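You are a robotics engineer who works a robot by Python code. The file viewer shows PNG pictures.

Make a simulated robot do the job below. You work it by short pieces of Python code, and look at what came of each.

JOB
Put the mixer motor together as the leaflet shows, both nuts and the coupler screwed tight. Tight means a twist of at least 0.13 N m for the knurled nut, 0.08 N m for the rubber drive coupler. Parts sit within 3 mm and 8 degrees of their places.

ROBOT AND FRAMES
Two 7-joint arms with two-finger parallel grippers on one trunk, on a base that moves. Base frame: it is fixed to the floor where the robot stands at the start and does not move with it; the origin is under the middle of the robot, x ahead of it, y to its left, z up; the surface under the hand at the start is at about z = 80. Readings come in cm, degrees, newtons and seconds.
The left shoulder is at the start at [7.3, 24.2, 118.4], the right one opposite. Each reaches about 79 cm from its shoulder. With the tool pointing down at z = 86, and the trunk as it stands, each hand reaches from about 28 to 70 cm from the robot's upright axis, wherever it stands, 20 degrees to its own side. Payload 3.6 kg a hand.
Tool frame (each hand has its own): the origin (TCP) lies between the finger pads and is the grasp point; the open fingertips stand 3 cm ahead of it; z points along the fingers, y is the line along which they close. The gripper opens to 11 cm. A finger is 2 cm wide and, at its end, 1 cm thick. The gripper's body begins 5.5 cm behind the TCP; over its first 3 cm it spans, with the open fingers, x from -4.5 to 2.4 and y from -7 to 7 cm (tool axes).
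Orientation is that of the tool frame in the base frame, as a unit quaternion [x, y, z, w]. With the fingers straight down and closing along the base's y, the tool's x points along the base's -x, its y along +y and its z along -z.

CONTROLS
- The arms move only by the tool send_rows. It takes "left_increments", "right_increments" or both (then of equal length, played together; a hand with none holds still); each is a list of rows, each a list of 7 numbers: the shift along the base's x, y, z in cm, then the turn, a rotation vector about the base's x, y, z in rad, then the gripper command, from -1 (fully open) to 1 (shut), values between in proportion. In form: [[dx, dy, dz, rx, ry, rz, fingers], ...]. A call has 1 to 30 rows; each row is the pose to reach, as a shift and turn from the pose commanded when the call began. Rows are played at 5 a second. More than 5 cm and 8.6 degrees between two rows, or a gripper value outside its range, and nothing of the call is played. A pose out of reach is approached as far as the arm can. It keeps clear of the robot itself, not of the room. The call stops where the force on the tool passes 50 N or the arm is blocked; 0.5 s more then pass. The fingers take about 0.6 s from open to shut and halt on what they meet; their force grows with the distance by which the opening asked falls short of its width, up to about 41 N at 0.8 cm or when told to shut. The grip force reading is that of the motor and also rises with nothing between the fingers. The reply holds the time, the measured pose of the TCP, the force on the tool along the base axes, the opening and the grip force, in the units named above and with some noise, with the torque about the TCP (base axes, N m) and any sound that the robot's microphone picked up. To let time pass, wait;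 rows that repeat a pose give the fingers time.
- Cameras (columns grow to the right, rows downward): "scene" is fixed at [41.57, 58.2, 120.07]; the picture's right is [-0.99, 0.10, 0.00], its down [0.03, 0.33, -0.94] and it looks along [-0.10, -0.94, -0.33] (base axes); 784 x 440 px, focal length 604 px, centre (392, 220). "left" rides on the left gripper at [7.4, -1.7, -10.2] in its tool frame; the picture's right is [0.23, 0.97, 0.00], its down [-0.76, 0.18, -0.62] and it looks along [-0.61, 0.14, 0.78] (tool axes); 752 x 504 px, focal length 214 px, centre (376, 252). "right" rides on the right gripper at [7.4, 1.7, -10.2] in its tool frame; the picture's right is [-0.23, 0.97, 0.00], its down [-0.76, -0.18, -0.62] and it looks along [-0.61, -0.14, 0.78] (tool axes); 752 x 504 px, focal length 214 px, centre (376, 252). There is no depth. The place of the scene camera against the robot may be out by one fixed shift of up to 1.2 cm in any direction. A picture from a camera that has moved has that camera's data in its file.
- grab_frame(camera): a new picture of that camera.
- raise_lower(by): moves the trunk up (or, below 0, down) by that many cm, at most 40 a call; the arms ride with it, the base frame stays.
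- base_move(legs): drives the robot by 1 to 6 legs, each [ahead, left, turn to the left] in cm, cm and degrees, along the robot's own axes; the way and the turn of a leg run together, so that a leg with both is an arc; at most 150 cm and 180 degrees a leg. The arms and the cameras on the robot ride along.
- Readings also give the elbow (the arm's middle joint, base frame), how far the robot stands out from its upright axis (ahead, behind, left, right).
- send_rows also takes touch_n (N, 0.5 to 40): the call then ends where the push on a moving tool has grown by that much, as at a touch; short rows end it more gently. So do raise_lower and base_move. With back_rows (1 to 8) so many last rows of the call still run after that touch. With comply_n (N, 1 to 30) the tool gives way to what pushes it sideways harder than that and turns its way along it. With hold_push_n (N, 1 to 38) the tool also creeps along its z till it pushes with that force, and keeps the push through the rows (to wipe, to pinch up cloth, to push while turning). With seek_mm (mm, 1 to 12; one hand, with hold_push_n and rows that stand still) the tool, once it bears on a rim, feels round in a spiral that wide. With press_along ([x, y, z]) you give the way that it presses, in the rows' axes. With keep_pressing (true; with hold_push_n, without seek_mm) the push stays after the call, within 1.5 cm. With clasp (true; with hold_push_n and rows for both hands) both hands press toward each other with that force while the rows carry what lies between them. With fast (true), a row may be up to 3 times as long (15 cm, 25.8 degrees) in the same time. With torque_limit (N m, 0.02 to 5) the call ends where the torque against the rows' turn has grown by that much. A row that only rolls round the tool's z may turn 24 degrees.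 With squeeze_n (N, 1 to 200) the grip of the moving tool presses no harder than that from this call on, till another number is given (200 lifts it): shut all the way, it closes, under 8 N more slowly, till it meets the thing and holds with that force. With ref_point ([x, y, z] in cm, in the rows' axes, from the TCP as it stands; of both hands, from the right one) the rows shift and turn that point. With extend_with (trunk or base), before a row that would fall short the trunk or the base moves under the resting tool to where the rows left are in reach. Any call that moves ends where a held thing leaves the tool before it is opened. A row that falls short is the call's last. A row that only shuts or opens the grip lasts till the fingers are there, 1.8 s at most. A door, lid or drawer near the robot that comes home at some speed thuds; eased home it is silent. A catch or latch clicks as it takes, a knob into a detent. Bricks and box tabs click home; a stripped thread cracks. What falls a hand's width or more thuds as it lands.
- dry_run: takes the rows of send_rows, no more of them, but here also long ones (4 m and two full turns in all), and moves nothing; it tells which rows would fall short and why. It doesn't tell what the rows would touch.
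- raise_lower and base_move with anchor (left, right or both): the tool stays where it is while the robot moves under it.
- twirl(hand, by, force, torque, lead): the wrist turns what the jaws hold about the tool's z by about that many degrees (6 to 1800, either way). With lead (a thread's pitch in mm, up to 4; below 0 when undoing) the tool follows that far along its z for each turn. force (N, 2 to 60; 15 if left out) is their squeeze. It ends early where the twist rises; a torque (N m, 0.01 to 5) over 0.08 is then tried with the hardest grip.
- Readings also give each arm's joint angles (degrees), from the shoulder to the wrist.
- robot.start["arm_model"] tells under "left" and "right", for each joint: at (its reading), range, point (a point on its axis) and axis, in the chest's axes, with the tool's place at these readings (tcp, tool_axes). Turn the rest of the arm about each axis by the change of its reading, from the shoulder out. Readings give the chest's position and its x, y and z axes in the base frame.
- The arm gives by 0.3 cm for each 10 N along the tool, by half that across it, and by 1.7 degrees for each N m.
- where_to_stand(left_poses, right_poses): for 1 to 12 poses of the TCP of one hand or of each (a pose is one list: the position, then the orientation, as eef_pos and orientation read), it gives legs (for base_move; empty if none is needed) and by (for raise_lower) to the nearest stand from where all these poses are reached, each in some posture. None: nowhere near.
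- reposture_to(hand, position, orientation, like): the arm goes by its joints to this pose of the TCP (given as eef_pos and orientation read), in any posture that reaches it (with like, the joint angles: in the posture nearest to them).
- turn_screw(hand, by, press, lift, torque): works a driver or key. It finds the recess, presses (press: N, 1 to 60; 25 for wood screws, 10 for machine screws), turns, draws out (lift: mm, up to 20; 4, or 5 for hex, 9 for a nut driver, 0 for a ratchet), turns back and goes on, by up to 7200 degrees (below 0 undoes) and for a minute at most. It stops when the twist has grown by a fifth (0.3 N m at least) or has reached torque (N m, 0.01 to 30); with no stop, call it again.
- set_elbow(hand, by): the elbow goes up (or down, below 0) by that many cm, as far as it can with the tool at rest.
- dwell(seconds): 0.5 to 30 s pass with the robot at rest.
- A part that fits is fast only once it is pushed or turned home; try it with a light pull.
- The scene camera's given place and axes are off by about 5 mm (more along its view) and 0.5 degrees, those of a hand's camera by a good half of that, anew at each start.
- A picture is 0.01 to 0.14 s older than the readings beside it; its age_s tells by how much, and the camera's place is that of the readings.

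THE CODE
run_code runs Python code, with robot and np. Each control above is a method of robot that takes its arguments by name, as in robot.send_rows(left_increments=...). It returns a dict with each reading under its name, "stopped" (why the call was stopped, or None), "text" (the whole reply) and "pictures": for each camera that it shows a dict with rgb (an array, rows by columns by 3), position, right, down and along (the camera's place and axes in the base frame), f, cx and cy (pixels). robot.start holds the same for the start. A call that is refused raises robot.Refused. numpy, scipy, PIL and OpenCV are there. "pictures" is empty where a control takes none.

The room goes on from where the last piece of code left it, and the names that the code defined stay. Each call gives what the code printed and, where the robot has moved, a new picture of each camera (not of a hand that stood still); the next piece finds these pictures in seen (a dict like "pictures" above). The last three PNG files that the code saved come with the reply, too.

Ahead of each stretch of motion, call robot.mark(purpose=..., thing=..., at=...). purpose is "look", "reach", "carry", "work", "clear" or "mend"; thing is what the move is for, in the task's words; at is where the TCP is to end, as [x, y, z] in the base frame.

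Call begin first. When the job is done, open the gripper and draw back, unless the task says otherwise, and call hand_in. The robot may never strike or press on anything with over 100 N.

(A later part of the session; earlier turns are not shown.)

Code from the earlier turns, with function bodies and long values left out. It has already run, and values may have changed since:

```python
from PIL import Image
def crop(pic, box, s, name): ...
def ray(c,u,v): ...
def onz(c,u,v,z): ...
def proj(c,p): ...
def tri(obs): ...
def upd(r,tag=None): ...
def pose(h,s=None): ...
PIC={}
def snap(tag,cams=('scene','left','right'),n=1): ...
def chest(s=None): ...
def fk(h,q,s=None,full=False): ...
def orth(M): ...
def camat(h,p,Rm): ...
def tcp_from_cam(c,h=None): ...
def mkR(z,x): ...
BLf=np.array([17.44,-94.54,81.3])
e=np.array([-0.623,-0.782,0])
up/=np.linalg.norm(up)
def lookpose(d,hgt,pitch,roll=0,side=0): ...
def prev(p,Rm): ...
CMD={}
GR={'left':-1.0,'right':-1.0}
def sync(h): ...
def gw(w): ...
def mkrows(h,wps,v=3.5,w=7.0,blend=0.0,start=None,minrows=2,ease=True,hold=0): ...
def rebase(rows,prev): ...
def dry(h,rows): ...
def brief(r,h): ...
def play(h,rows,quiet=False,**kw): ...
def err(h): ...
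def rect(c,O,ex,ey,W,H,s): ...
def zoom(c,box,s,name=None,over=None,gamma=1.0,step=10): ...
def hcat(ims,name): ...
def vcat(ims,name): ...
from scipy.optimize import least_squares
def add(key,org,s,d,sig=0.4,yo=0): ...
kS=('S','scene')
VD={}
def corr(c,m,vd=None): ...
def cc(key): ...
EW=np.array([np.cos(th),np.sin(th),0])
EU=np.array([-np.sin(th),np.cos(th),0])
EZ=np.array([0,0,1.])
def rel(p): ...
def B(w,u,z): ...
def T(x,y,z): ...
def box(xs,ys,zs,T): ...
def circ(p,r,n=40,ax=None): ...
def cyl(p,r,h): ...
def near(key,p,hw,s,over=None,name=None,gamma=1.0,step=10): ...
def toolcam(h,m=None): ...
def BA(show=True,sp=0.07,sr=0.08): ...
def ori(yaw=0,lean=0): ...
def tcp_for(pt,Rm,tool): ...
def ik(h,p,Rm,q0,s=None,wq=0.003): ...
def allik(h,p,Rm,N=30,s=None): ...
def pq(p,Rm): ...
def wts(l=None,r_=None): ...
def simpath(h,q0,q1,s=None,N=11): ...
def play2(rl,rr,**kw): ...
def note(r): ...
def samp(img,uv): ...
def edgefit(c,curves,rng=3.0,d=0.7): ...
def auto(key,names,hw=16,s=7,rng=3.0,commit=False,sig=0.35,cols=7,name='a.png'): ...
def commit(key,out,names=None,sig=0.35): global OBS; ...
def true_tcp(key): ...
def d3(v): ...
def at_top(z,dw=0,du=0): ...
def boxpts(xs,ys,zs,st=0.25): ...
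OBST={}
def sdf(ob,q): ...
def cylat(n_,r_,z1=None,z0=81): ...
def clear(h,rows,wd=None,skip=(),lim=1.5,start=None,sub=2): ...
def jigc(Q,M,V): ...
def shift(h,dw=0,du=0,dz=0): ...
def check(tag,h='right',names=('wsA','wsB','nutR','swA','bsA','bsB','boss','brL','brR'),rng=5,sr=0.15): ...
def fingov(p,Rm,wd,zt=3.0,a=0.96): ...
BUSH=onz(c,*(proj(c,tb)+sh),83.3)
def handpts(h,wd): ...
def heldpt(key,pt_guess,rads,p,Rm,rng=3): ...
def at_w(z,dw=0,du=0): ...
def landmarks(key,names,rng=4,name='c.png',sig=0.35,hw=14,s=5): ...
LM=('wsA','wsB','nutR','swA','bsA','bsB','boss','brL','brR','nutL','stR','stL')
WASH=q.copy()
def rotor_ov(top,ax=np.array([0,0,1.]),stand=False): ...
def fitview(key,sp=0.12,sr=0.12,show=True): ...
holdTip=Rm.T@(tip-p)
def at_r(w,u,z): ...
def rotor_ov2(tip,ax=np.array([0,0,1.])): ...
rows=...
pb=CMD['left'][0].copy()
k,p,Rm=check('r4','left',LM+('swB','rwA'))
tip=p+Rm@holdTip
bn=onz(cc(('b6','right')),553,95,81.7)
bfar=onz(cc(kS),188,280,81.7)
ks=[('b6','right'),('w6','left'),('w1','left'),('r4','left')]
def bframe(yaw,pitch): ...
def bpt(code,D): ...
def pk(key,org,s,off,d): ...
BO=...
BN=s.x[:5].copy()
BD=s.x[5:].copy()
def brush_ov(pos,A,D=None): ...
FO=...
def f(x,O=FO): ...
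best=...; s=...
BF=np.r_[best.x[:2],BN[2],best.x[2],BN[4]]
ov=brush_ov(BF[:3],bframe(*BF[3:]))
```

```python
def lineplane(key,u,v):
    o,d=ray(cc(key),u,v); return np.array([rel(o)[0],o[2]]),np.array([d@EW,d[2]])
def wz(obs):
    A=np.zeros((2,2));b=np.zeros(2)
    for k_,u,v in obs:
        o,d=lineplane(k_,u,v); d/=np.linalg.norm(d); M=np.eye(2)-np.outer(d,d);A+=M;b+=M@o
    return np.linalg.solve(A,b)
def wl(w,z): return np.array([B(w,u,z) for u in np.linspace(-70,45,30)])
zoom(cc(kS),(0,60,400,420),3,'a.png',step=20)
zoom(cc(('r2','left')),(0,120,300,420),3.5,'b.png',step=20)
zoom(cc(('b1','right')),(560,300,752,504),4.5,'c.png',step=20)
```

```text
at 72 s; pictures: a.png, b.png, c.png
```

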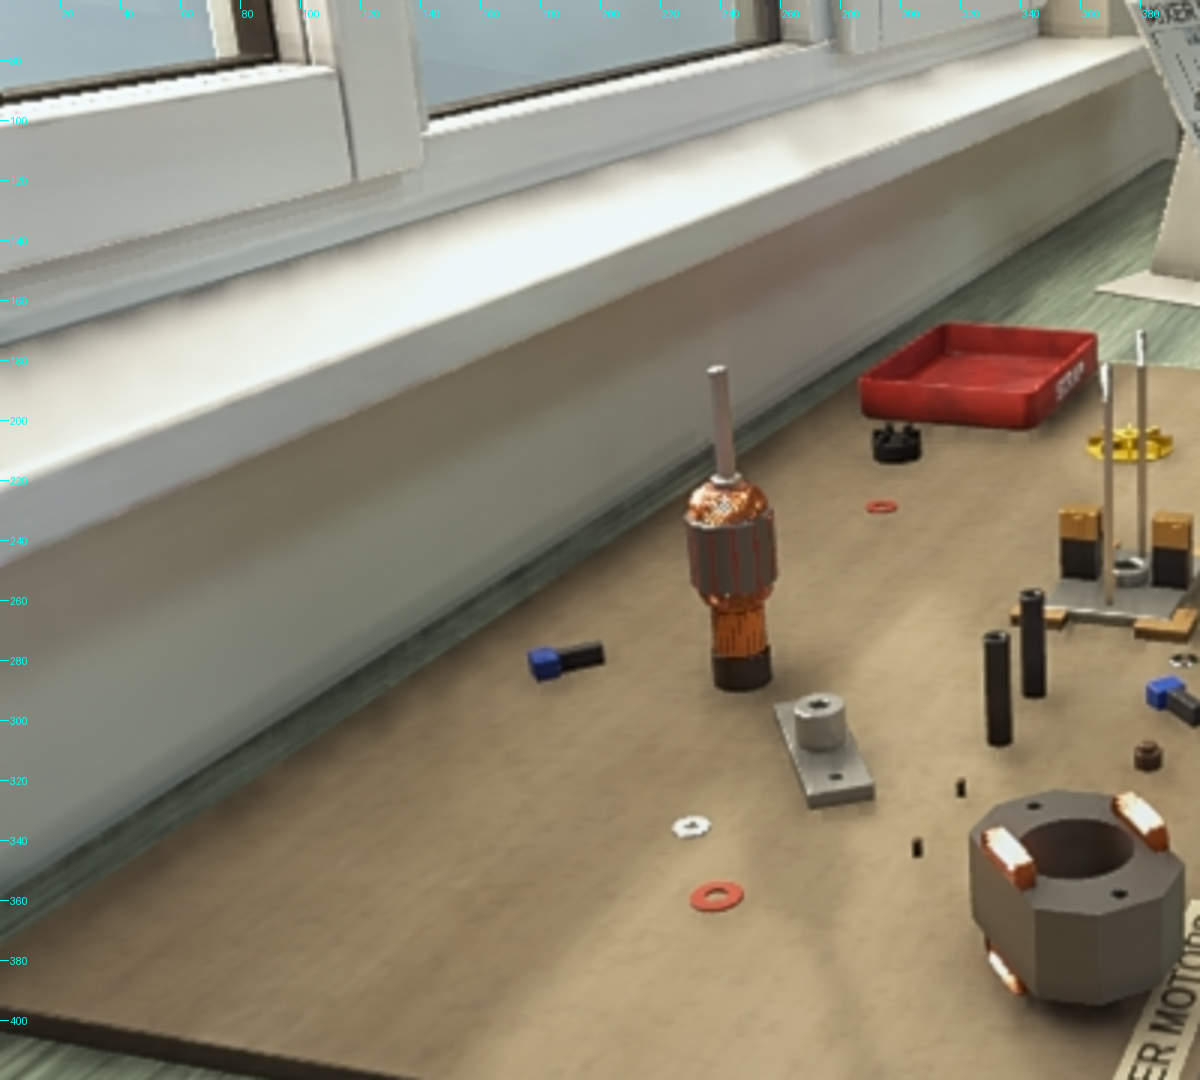

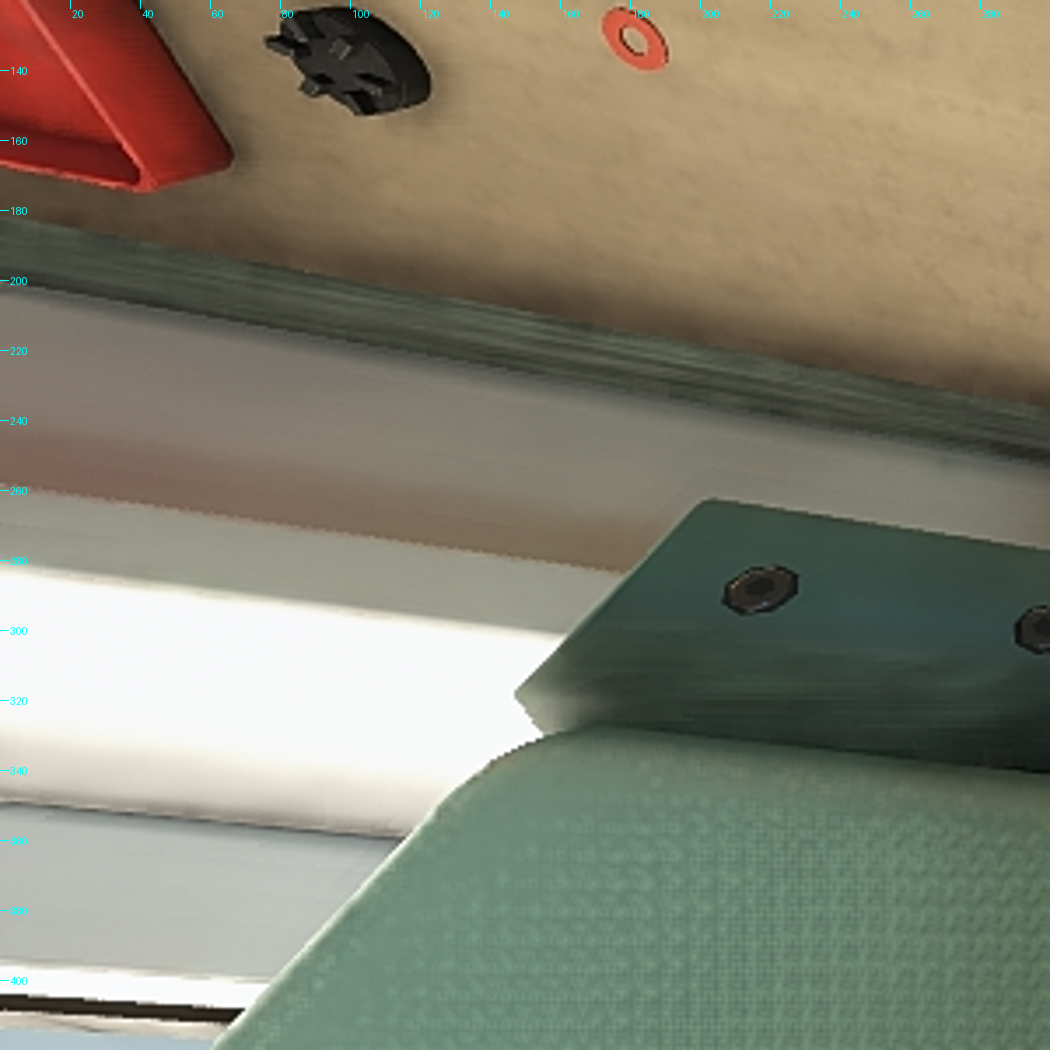

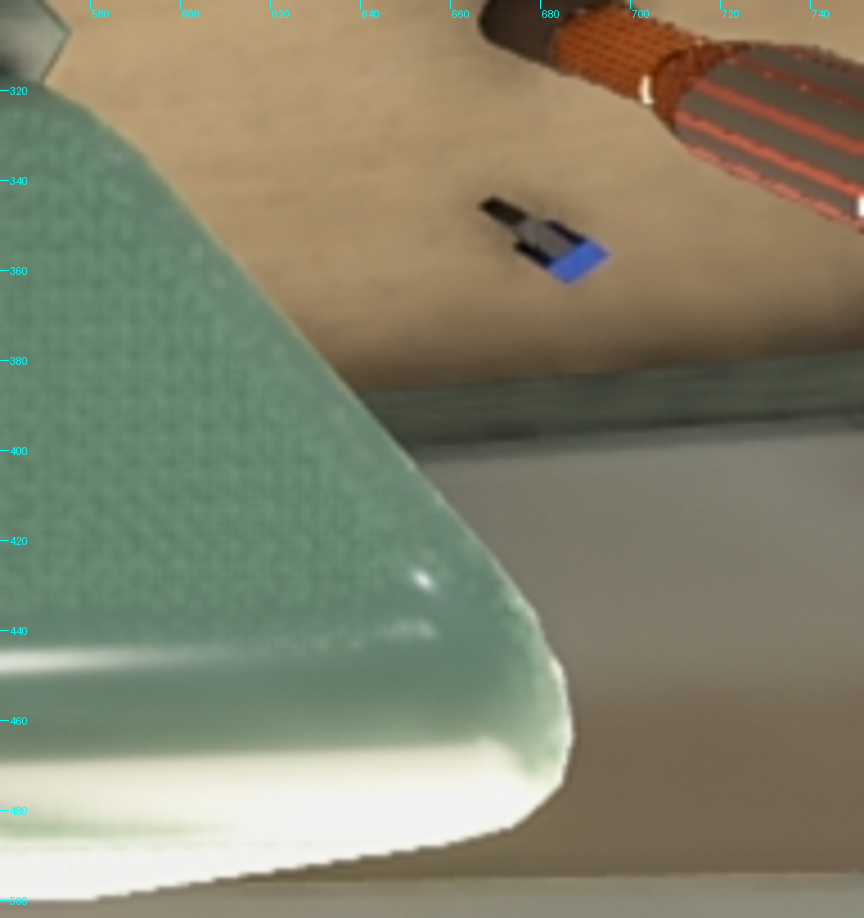

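```python
kr=('r2','left')
print('sill low',wz([(kS,100,60+447/3),(kr,100,120+538/3.5)]),'sill top',wz([(kS,100,60+391/3),(kr,100,120+608/3.5)]))
print('wall foot',wz([(kS,100,60+718/3),(kr,100,120+342/3.5)]),'mat edge',wz([(kS,100,60+757/3),(kr,100,120+277/3.5)]))
print('frame',wz([(kS,100,60+265/3),(kr,100,120+831/3.5)]))
OBST['shaft']=('cyl',0.1,0.03,0.4,81,97.25); OBST['core']=('cyl',0.1,0.03,1.97,86,91.0); OBST['dome']=('cyl',0.1,0.03,1.2,83.5,92.05)
for n_ in('rodL','rodR'): ob=list(OBST[n_]); ob[1]=0.1; OBST[n_]=tuple(ob)
OBST['holdN']=('box',(-3.42,-0.67,81),(-1.42,0.73,85.67)); OBST['holdF']=('box',(1.6,-0.67,81),(3.6,0.73,85.67))
def bgrasp(pos,yawdeg,case,lean,back=0.15,up=0.15):
    """finger's front corner 'back' behind the cap's face, lowest corner 'up' over the brush's underside"""
    A=bframe(np.radians(yawdeg),0); Rm=ori(yawdeg,-lean) if case==1 else ori(yawdeg+180,lean)
    sx=-1 if case==1 else 1
    front=Rm@np.array([sx*1.1,0,3.2]); low=Rm@np.array([-sx*1.1,0,3.2])
    p=np.array(pos)-A[:,0]*back-front; p[2]=pos[2]-0.51+up-min(front[2],low[2]); return p,Rm
def st(h,p,Rm,wd,skip=('mat',),lim=1.5): return clear(h,np.array([[0,0,0,0,0,0,gw(wd)]]),wd,start=(p,Rm),skip=skip,lim=lim,sub=1)
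g0=GR['left']; GR['left']=1.0
for case,lean in((1,8),(1,5),(2,8),(2,15)):
    p,Rm=bgrasp(BN[:3],136.7,case,lean); print(case,lean,'pick',st('left',p,Rm,2.6))
    for w_ in(-5.9,-3.42): p,Rm=bgrasp(B(w_,0.03,84.6),0,case,lean); print('   ins',w_,st('left',p,Rm,1.5))
GR['left']=g0
```

```text
sill low [32.239 93.485] sill top [33.048 95.587]
wall foot [36.731 78.442] mat edge [31.233 80.393]
frame [50.608 95.571]
1 8 pick []
   ins -5.9 []
   ins -3.42 [(0.16, ('holdN', 'tip'), 1.0), (1.11, ('shaft', 'conn'), 0.0), (1.43, ('holdN', 'fing'), 0.0)]
1 5 pick []
   ins -5.9 []
   ins -3.42 [(0.16, ('holdN', 'tip'), 1.0), (0.64, ('shaft', 'conn'), 0.0), (1.14, ('rodL', 'conn'), 1.0), (1.18, ('rodR', 'conn'), 1.0), (1.3, ('holdN', 'fing'), 1.0), (1.33, ('dome', 'conn'), 1.0)]
2 8 pick []
   ins -5.9 [(1.03, ('shaft', 'cam'), 1.0)]
   ins -3.42 [(0.16, ('holdN', 'tip'), 1.0), (0.69, ('shaft', 'cam'), 1.0), (1.43, ('holdN', 'fing'), 0.0)]
2 15 pick [(1.36, ('bsA', 'fing'), 1.0)]
   ins -5.9 []
   ins -3.42 [(0.16, ('holdN', 'tip'), 1.0)]
at 72 s; pictures: none, as the robot has not moved
```

```python
OBST['sill']=('box',(30,-100,92.5),(50,100,97.5)); OBST['wall']=('box',(34,-100,70),(50,100,95))
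OBST['mat']=('box',(-14,-48,70),(35,45,81.0))
biasL=p*0+true_tcp(('r4','left'))[0]-CMD['left'][0]; print(d3(biasL))
g=gw(2.2)
pB1,RB1=bgrasp(BN[:3],136.7,2,10)
robot.mark(purpose='clear',thing='rotor',at=shift('left',-4,0,2.5).tolist())
r=play('left',[[0,0,-0.08,0,0,0,1],[0,0,-0.16,0,0,0,1],[0,0,-0.16,0,0,0,g]])
rows=mkrows('left',[(shift('left',-1.5,0,2.2),None,None),(shift('left',-5,1.5,3),None,None),(pB1+[0,0,8]-2*EW,RB1,gw(2.6)),(pB1+[0,0,1.3],None,None)],v=3.0,blend=0.8)
print(len(rows),clear('left',rows),dry('left',rows))
robot.mark(purpose='reach',thing='carbon brush',at=pB1.tolist())
r=play('left',rows)
k,p,Rm=check('n1','left',LM)
ov=brush_ov(BN[:3],bframe(*BN[3:]))+[(q,(255,255,0)) for q in fingov(p,Rm,2.6)]
hcat([near(k,BN[:3],(50,50),8,ov),near(k,B(-3.4,0,84.5),(28,28),14,gamma=0.6)],'a.png')
near(('n1','scene'),B(0,0,90),(30,60),8,rotor_ov2(B(0.1,0.03,82.0)),'b.png')
```

```text
[-0.1   -0.092 -0.066]
t=72.8 left pos [35.17, -31.58, 96.13] F [0.7, -0.3, -0.5] T [0.02, 0.0, 0.01] w 2.26 gf 0.0 | stopped: None | left joints allow a turn about the tool's z of: [320.0, -100.0]
13 [(0.5, ('shaft', 'fing'), 1.5), (0.51, ('shaft', 'tip'), 1.5), (0.81, ('rodL', 'tip'), 1.5), (0.94, ('rodL', 'fing'), 0.0), (0.96, ('dome', 'tip'), 0.0), (0.98, ('rodR', 'fing'), 0.0), (1.07, ('rodR', 'tip'), 0.0)] every row is in reach
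t=75.8 left pos [34.69, -19.19, 85.78] F [0.5, -0.4, 0.3] T [-0.02, -0.01, -0.04] w 2.54 gf 0.1 | stopped: None | left joints allow a turn about the tool's z of: [270.0, -120.0]
('n1', 'left') vd [-0.04  -0.061  0.049] {'wsA': [0.1, 0.0], 'bsB': [0.1, 0.2], 'boss': [-0.1, -0.2], 'brL': [-0.2, 0.4], 'nutL': [0.1, -0.3]}
bias [-0.207 -0.072 -0.053] [-0.127  0.045  0.146]
at 76 s; pictures: scene, left, c.png, a.png, b.png
```

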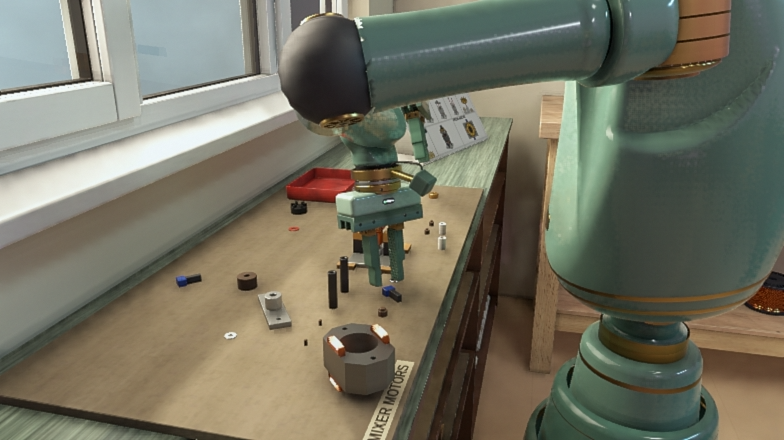

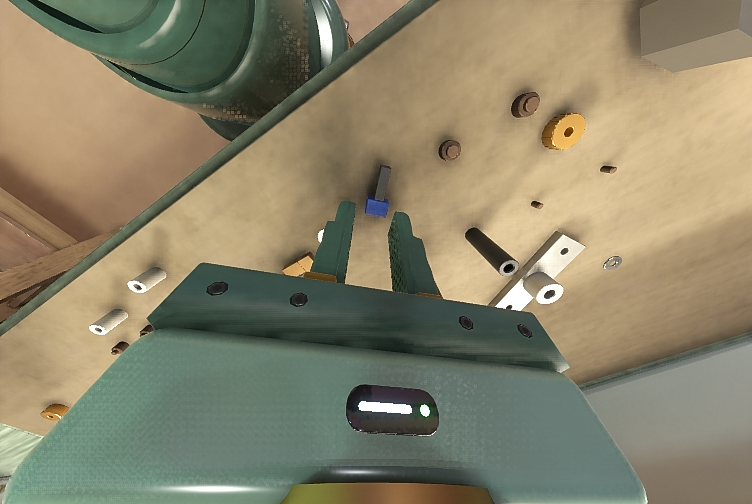

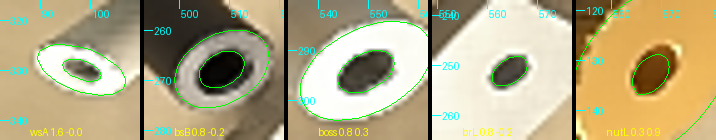

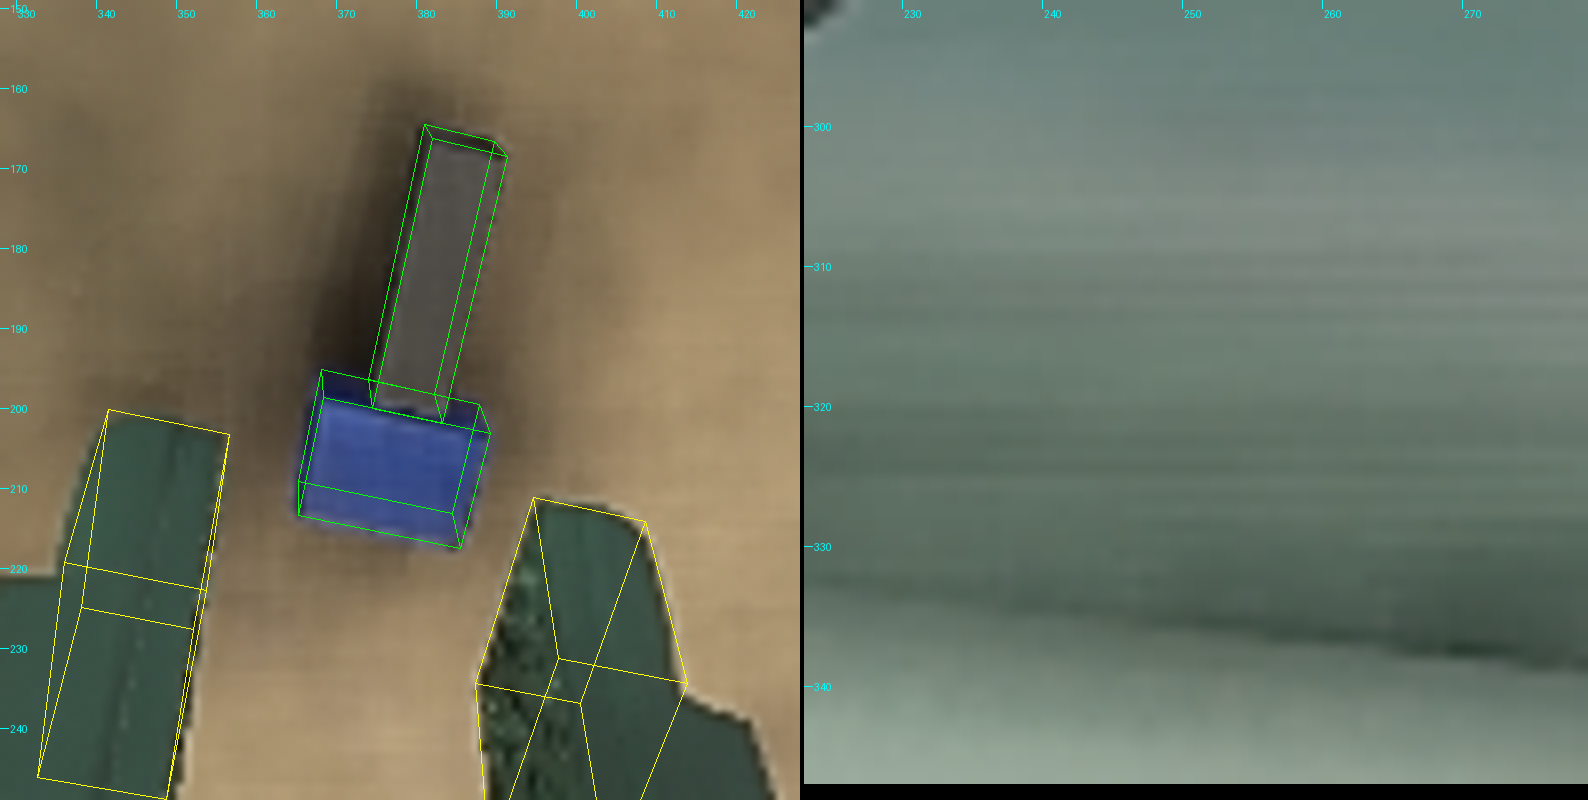

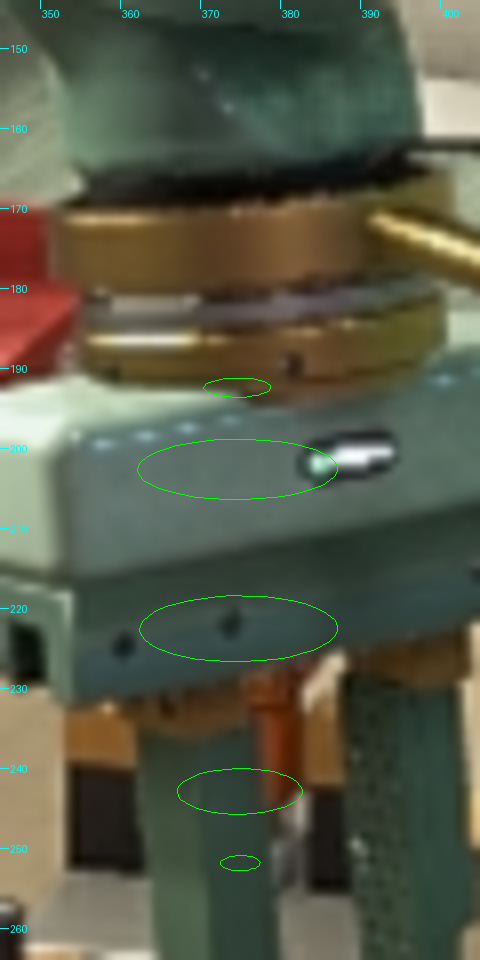

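```python
def hov(w0,u0,sgn):
    o=[]
    for z,col in((85.67,(0,255,0)),(85.3,(255,255,0)),(84.2,(255,0,0)),(84.0,(0,0,255))):
        o.append((np.array([B(w0+sgn*a,u0+b,z) for a,b in((1.5,-.7),(3.5,-.7),(3.5,.7),(1.5,.7),(1.5,-.7))]),col))
    return o
ims=[near(('start','left'),B(-2.5,0,84.6),(24,18),14,hov(0,0.06,-1),gamma=0.7),near(('S','scene'),B(-2.5,0,84.6),(12,12),21,hov(0,0.06,-1),gamma=0.7)]
ims2=[near(('b6','right'),B(1.5,0,84.8),(16,12),20,hov(0.0,0.06,1),gamma=0.6),near(('w6','left'),B(1.6,0,84.8),(16,12),20,hov(0.1,0.03,1),gamma=0.6)]
ims3=[near(('b6','right'),B(1.5,0,84.8),(16,12),20,gamma=0.6),near(('w6','left'),B(1.6,0,84.8),(16,12),20,gamma=0.6)]
vcat([hcat(ims,None),hcat(ims2,None),hcat(ims3,None)],'a.png')
im=rect(PIC['leafA','right'],BLf+up*22.5+e*3.6,e,-up,4.5,4,130); im2=rect(PIC['leafA','right'],BLf+up*22.5+e*11.2,e,-up,4.5,4,130)
Image.fromarray(np.hstack([im,im2])).save('b.png')
```

```text
at 76 s; pictures: a.png, b.png
```

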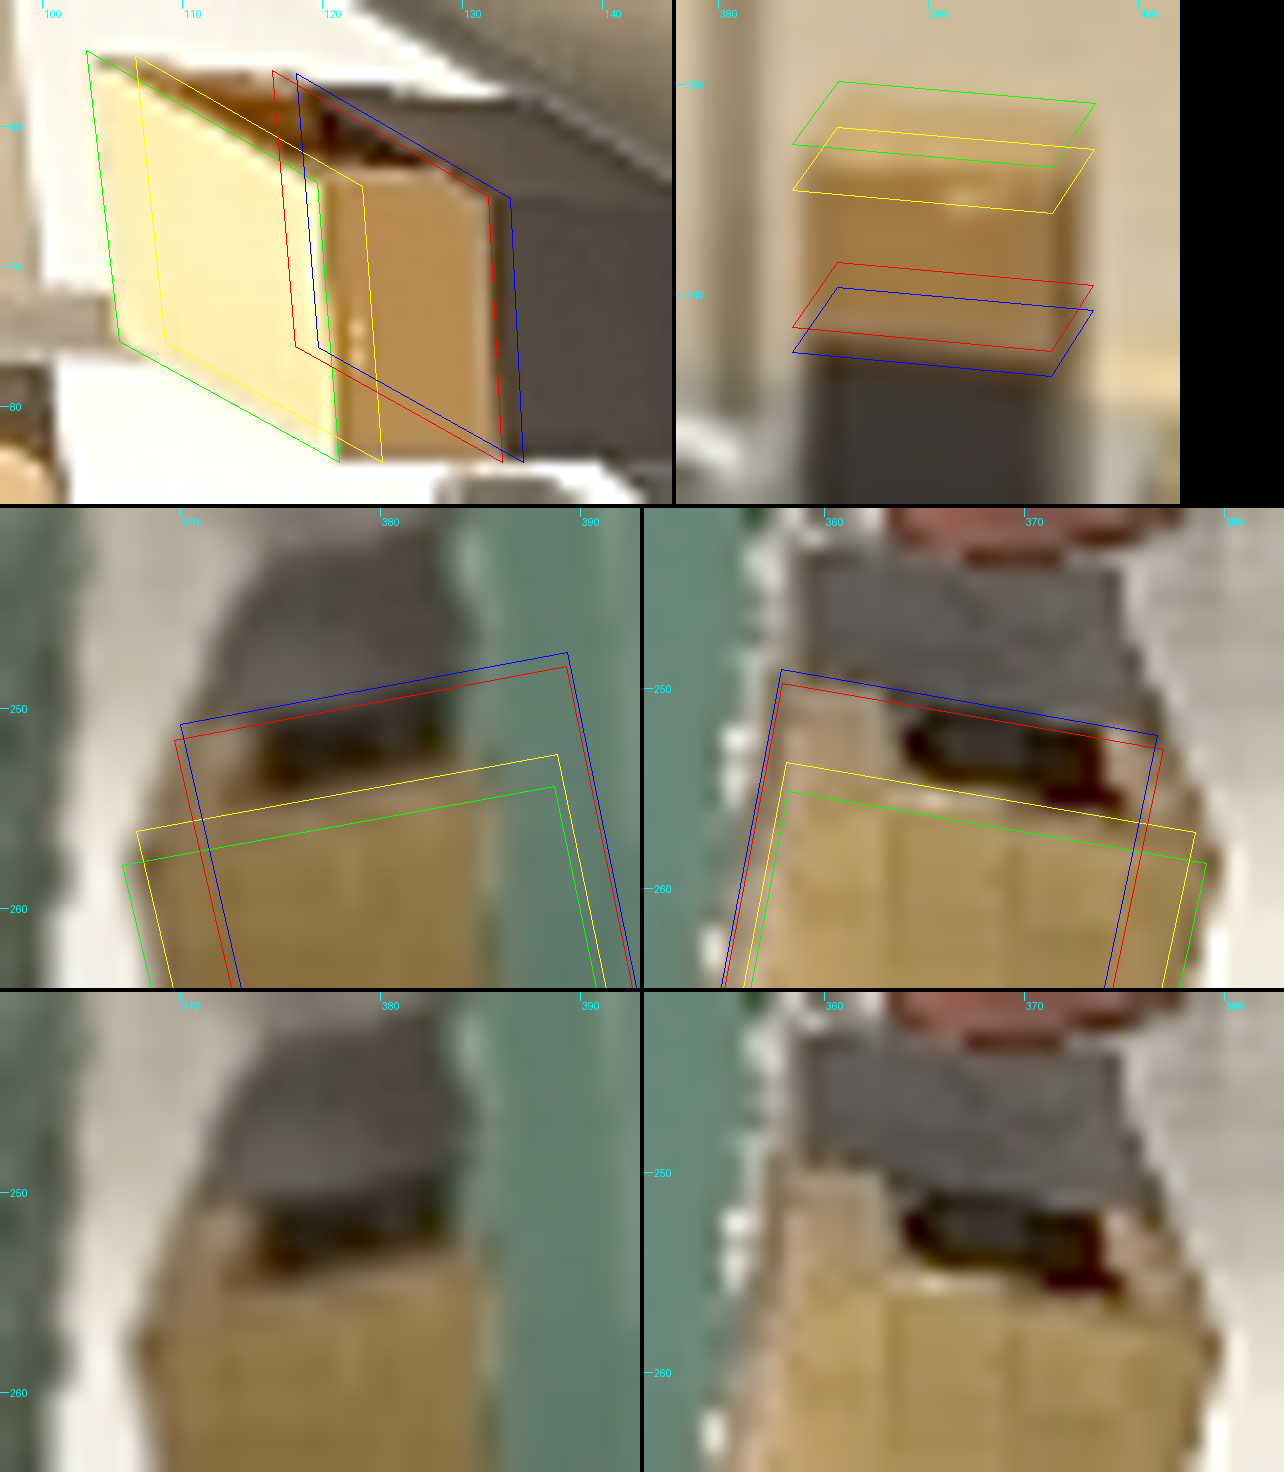

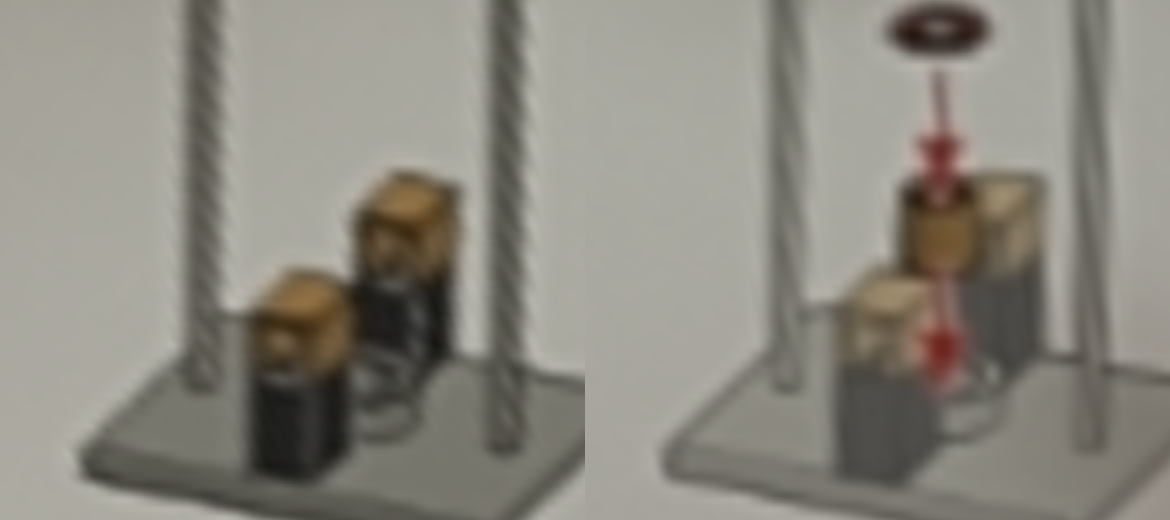

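```python
k=('n1','left'); p,Rm=true_tcp(k)
BN[2]=81.52
pB1,RB1=bgrasp(BN[:3],136.7,2,10,back=0.15,up=0.12)
dv=pB1-p; print(d3(dv))
rows=mkrows('left',[(CMD['left'][0]+dv*[1,1,0.3],None,None),(CMD['left'][0]+dv,None,None)],v=0.4,ease=False)
r=play('left',rows,touch_n=2.5)
r=play('left',[[0,0,0,0,0,0,1.0]],squeeze_n=20)
k,p,Rm=check('n2','left',LM); print(d3(p-pB1))
ov=brush_ov(BN[:3],bframe(*BN[3:]))
hcat([near(k,BN[:3],(35,40),10,ov),near(k,BN[:3],(35,40),10,gamma=0.7)],'a.png')
```

```text
[ 0.207  0.072 -1.328]
t=77.0 left pos [35.02, -19.1, 84.42] F [-0.5, 0.5, 0.1] T [-0.06, -0.01, 0.01] w 2.54 gf 0.0 | stopped: None | left joints allow a turn about the tool's z of: [250.0, -120.0]
t=78.1 left pos [35.02, -19.11, 84.48] F [-1.0, 0.3, 1.4] T [0.04, 0.03, 0.05] w 1.50 gf 19.5 | stopped: None | left joints allow a turn about the tool's z of: [250.0, -120.0]
('n2', 'left') vd [-0.073 -0.085  0.004] {'wsA': [-0.1, -0.1], 'wsB': [0.1, 0.1], 'bsB': [0.1, 0.2], 'boss': [-0.1, -0.2], 'brL': [-0.1, 0.4], 'nutL': [-0.1, -0.4]}
bias [-0.122 -0.031  0.019] [-0.142  0.172  0.231]
[0.084 0.042 0.072]
at 78 s; pictures: scene, left, c.png, a.png
```

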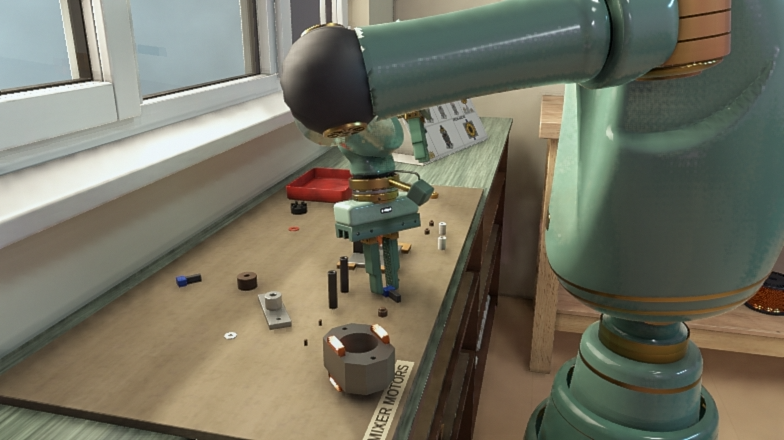

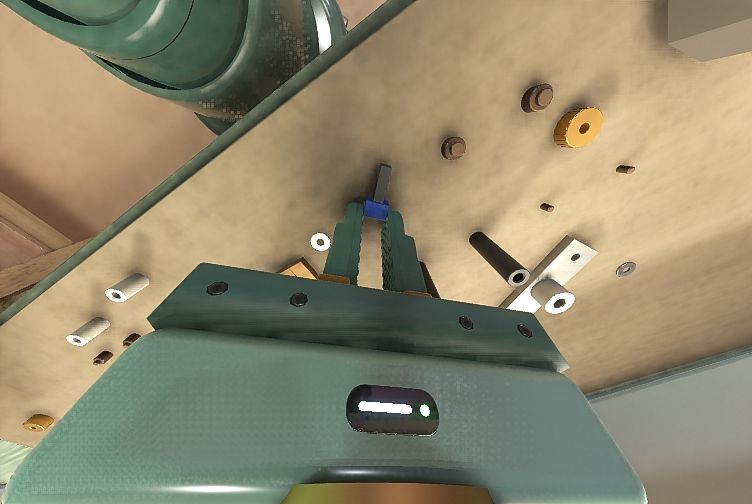

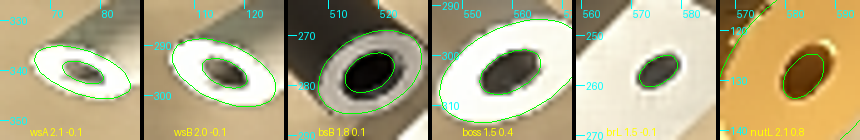

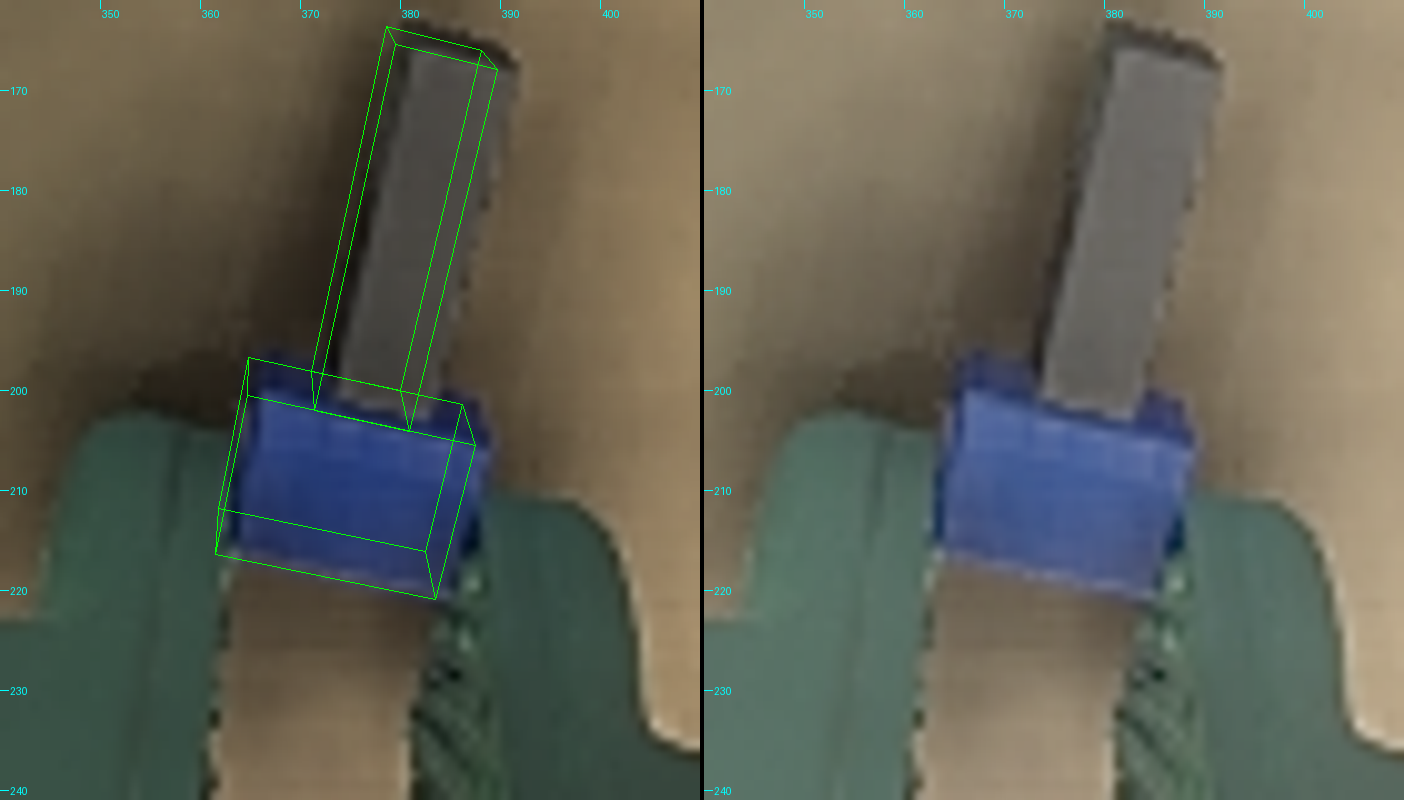

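```python
def fitbrush(O,x0,free_z=False):
    def f(x):
        A=bframe(x[2],x[4] if free_z else 0); return np.concatenate([proj(cc(k),np.r_[x[:2],x[3] if free_z else x0[2]]+A@bpt(c_,BD))-[u,v] for k,c_,u,v in O])
    s=least_squares(f,np.r_[x0[:2],x0[3],x0[2],0.]); print('rms',np.sqrt(np.mean(s.fun**2)),np.degrees(s.x[2])); return np.r_[s.x[:2],s.x[3] if free_z else x0[2]],bframe(s.x[2],s.x[4] if free_z else 0)
O=pk(k,(340,161),10,(0,0),dict(bFLt=(411,45),bFRt=(519,68),cFLt=(261,389),cFRt=(492,437),cRLt=(232,548),cRRt=(455,603)))
pos,A=fitbrush(O,BN); hb=Rm.T@(pos-p); hA=Rm.T@A; print(hb,hA)
biasL=p-CMD['left'][0]
JC=np.array([0.10,0.03])   # jig centre now (w,u)
def brush_pose(w,u,z,yawdeg):
    A=bframe(np.radians(yawdeg),0); Rm=A@hA.T; return B(w,u,z)-Rm@hb,Rm
pI,RI=brush_pose(JC[0]-3.5-2.26-0.35,JC[1],84.72,0)
pm,Rmid=brush_pose(-8.5,8,87.5,60)
rows=mkrows('left',[(shift('left',-0.5,0,3.5),None,None),(pm,Rmid,None),(brush_pose(-7.5,1.0,86,0)[0],RI,None),(pI-biasL,RI,None)],v=2.5,w=8.0,blend=0.8)
print(len(rows),clear('left',rows,1.5,skip=('mat',)),dry('left',rows))
```

```text
rms 0.3632764544701026 136.6090216258901
[1.313 0.033 3.304] [[ 0.985  0.005  0.174]
 [ 0.006 -1.    -0.004]
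 [ 0.174  0.005 -0.985]]
22 [(1.05, ('rodL', 'body'), 9.0)] every row is in reach
at 78 s; pictures: scene
```

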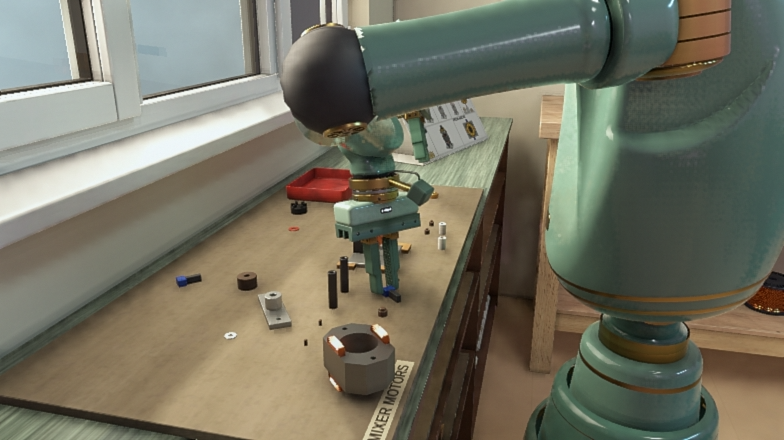

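```python
robot.mark(purpose='carry',thing='carbon brush',at=(pI+2.6*EW).tolist())
r=play('left',rows)
k,p,Rm=check('n3','left',LM+('rwA','swB','fan'))
pos=p+Rm@hb; A=Rm@hA; print('brush',rel(pos),'tip',rel(pos+A[:,0]*2.26),np.degrees(d3(A[:,0])))
def holder_ov(sgn,col=(255,255,0)):
    T=lambda x,y,z:B(JC[0]+x,JC[1]+y,z)
    return [(q,col) for q in box((sgn*1.5,sgn*3.5),(-.7,.7),(84.17,85.64),T)]
ov=brush_ov(pos,A)+holder_ov(-1)
landmarks(('n3','right'),LM,name=None); fitview(('n3','right'))
hcat([near(k,pos+A[:,0]*2,(35,55),8,ov),near(k,pos+A[:,0]*2,(35,55),8,gamma=0.7)],'a.png')
vcat([hcat([near(('n3','scene'),pos+A[:,0]*2,(24,14),16,ov),near(('n3','scene'),pos+A[:,0]*2,(24,14),16,gamma=0.7)],None),hcat([near(('n3','right'),pos+A[:,0]*2,(24,30),12,ov),near(('n3','right'),pos+A[:,0]*2,(24,30),12,gamma=0.7)],None)],'b.png')
```

```text
t=82.9 left pos [27.7, -28.99, 87.79] F [0.4, 0.2, 0.4] T [0.0, 0.06, -0.04] w 1.49 gf 19.9 | stopped: None | left joints allow a turn about the tool's z of: [140.0, -210.0]
('n3', 'left') vd [ 0.137 -0.055  0.087] {'wsA': [0.1, 0.1], 'nutR': [-0.0, -0.1], 'swA': [-0.0, -0.1]}
bias [-0.036 -0.147  0.129] [-0.069 -0.157  0.185]
brush [-5.916 -0.084 84.835] tip [-3.656 -0.077 84.841] [57.295  0.186  0.157]
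('n3', 'right') vd [ 0.022 -0.055 -0.097] {'wsA': [-0.1, -0.0], 'wsB': [-0.0, 0.0], 'nutR': [-0.0, -0.0], 'swA': [0.2, 0.1], 'bsA': [-0.0, -0.8], 'bsB': [-0.4, 0.4], 'boss': [0.4, -0.4], 'brR': [-0.1, 0.2], 'nutL': [-0.0, 0.0], 'stR': [0.0, 0.2]}
at 83 s; pictures: scene, left, c.png, a.png, b.png
```

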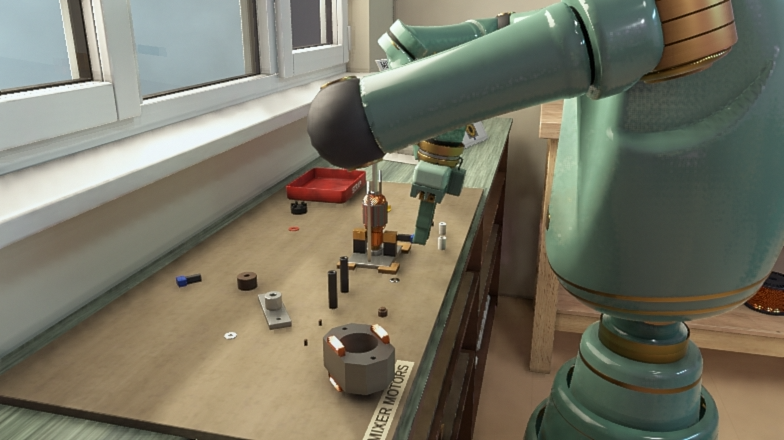

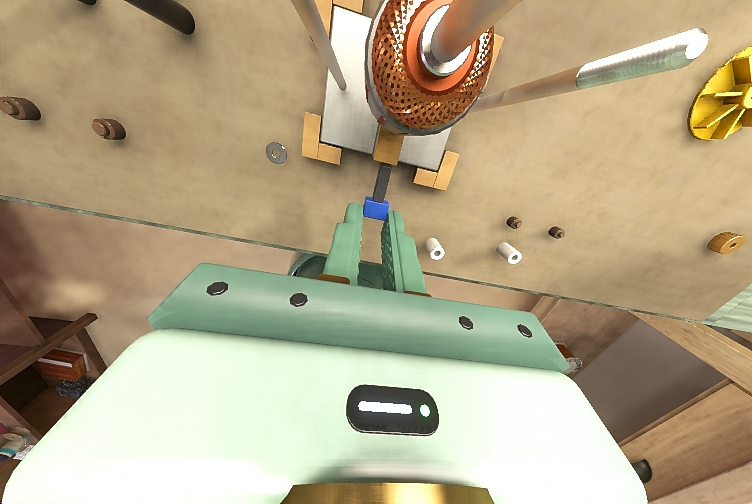

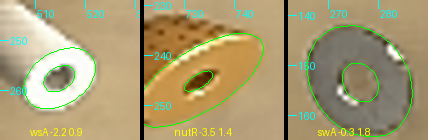

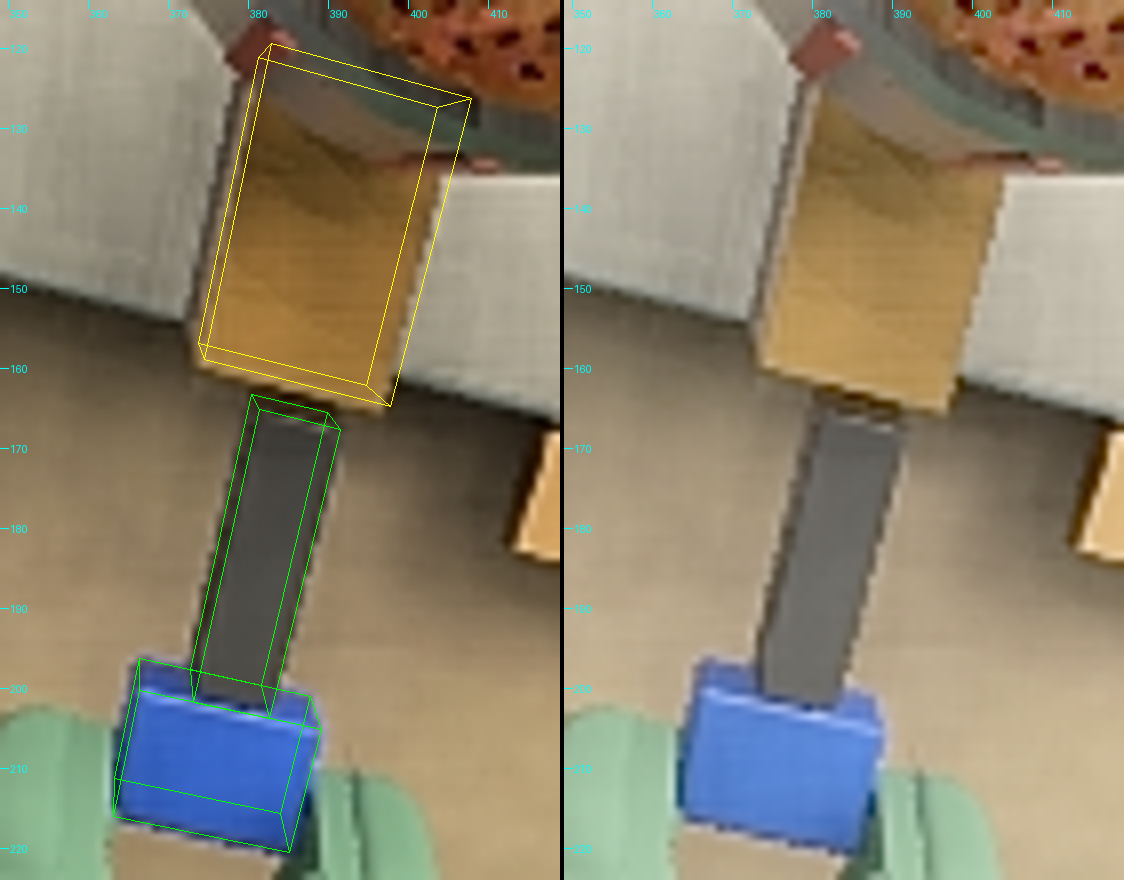

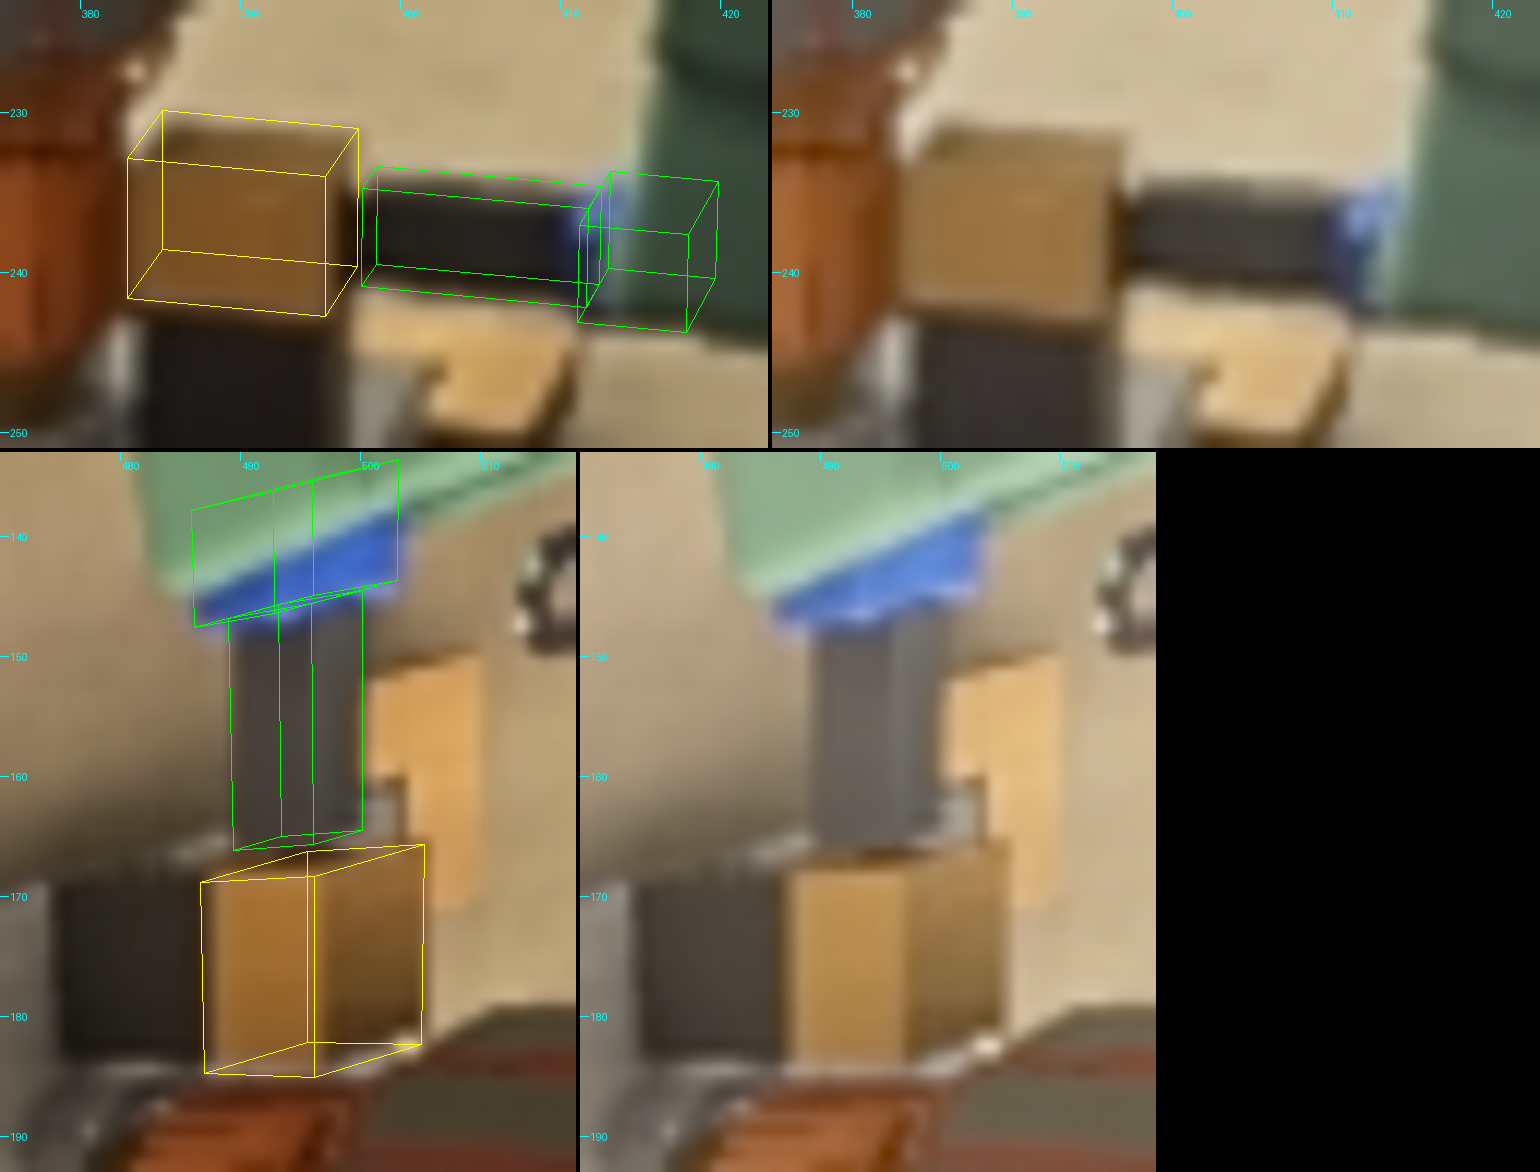

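```python
c=cc(k); org=np.array([349,114])
hl,hr=[rel(onz(c,*(org+np.array(q)/8),85.64)) for q in((196,364),(382,413))]; print(hl,hr)
tl,tr=[rel(onz(c,*(org+np.array(q)/8),85.34)) for q in((258,412),(339,430))]; print(tl,tr)
du=(hl[1]+hr[1]-tl[1]-tr[1])/2; gap=(hl[0]+hr[0]-tl[0]-tr[0])/2; print(du,gap)
JC=np.array([(hl[0]+hr[0])/2+3.5,(hl[1]+hr[1])/2]); print(JC)
dz=-0.11
robot.mark(purpose='work',thing='carbon brush',at=shift('left',2.45,du,dz).tolist())
rows=mkrows('left',[(shift('left',0.0,du,dz),None,None),(shift('left',0.7,du,dz),None,None)],v=0.1,ease=False)
pb=CMD['left'][0].copy()
r=play('left',rows,touch_n=1.6); print(d3(CMD['left'][0]-pb))
k,p,Rm=check('n4','left',LM)
pos=p+Rm@hb; A=Rm@hA; print('brush',rel(pos),'tip',rel(pos+A[:,0]*2.26))
ov=brush_ov(pos,A)+holder_ov(-1)
hcat([near(k,pos+A[:,0]*2,(35,55),8,ov),near(k,pos+A[:,0]*2,(35,55),8,gamma=0.7),vcat([near(('n4','scene'),pos+A[:,0]*2,(24,14),12,ov),near(('n4','scene'),pos+A[:,0]*2,(24,14),12,gamma=0.7)],None)],'a.png')
```

```text
[-3.44   0.785 85.64 ] [-3.457 -0.62  85.64 ]
[-3.682  0.245 85.34 ] [-3.668 -0.382 85.34 ]
0.15117008227696116 0.22605770866880937
[0.051 0.083]
t=84.7 left pos [27.89, -28.83, 87.49] F [-1.8, 0.9, 1.6] T [0.04, 0.04, 0.06] w 1.49 gf 19.5 | stopped: stopped in row 6 (left hand): the force on the tool changed by as much as was asked; the commanded pose now lies on the row's line, as far along as the tool got | left joints allow a turn about the tool's z of: [140.0, -210.0] / stopped in row 6 (left hand): the force on the tool changed by as much as was asked; the commanded pose now lies on the row's line, as far along as the tool got
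[-0.093  0.182 -0.171]
('n4', 'left') vd [ 0.231 -0.05   0.046] {'wsA': [0.1, -0.0], 'swA': [-0.0, -0.1]}
bias [ 0.245 -0.061  0.041] [-0.046 -0.067  0.019]
brush [-5.738  0.178 84.57 ] tip [-3.478  0.187 84.569]
at 85 s; pictures: scene, c.png, a.png
```

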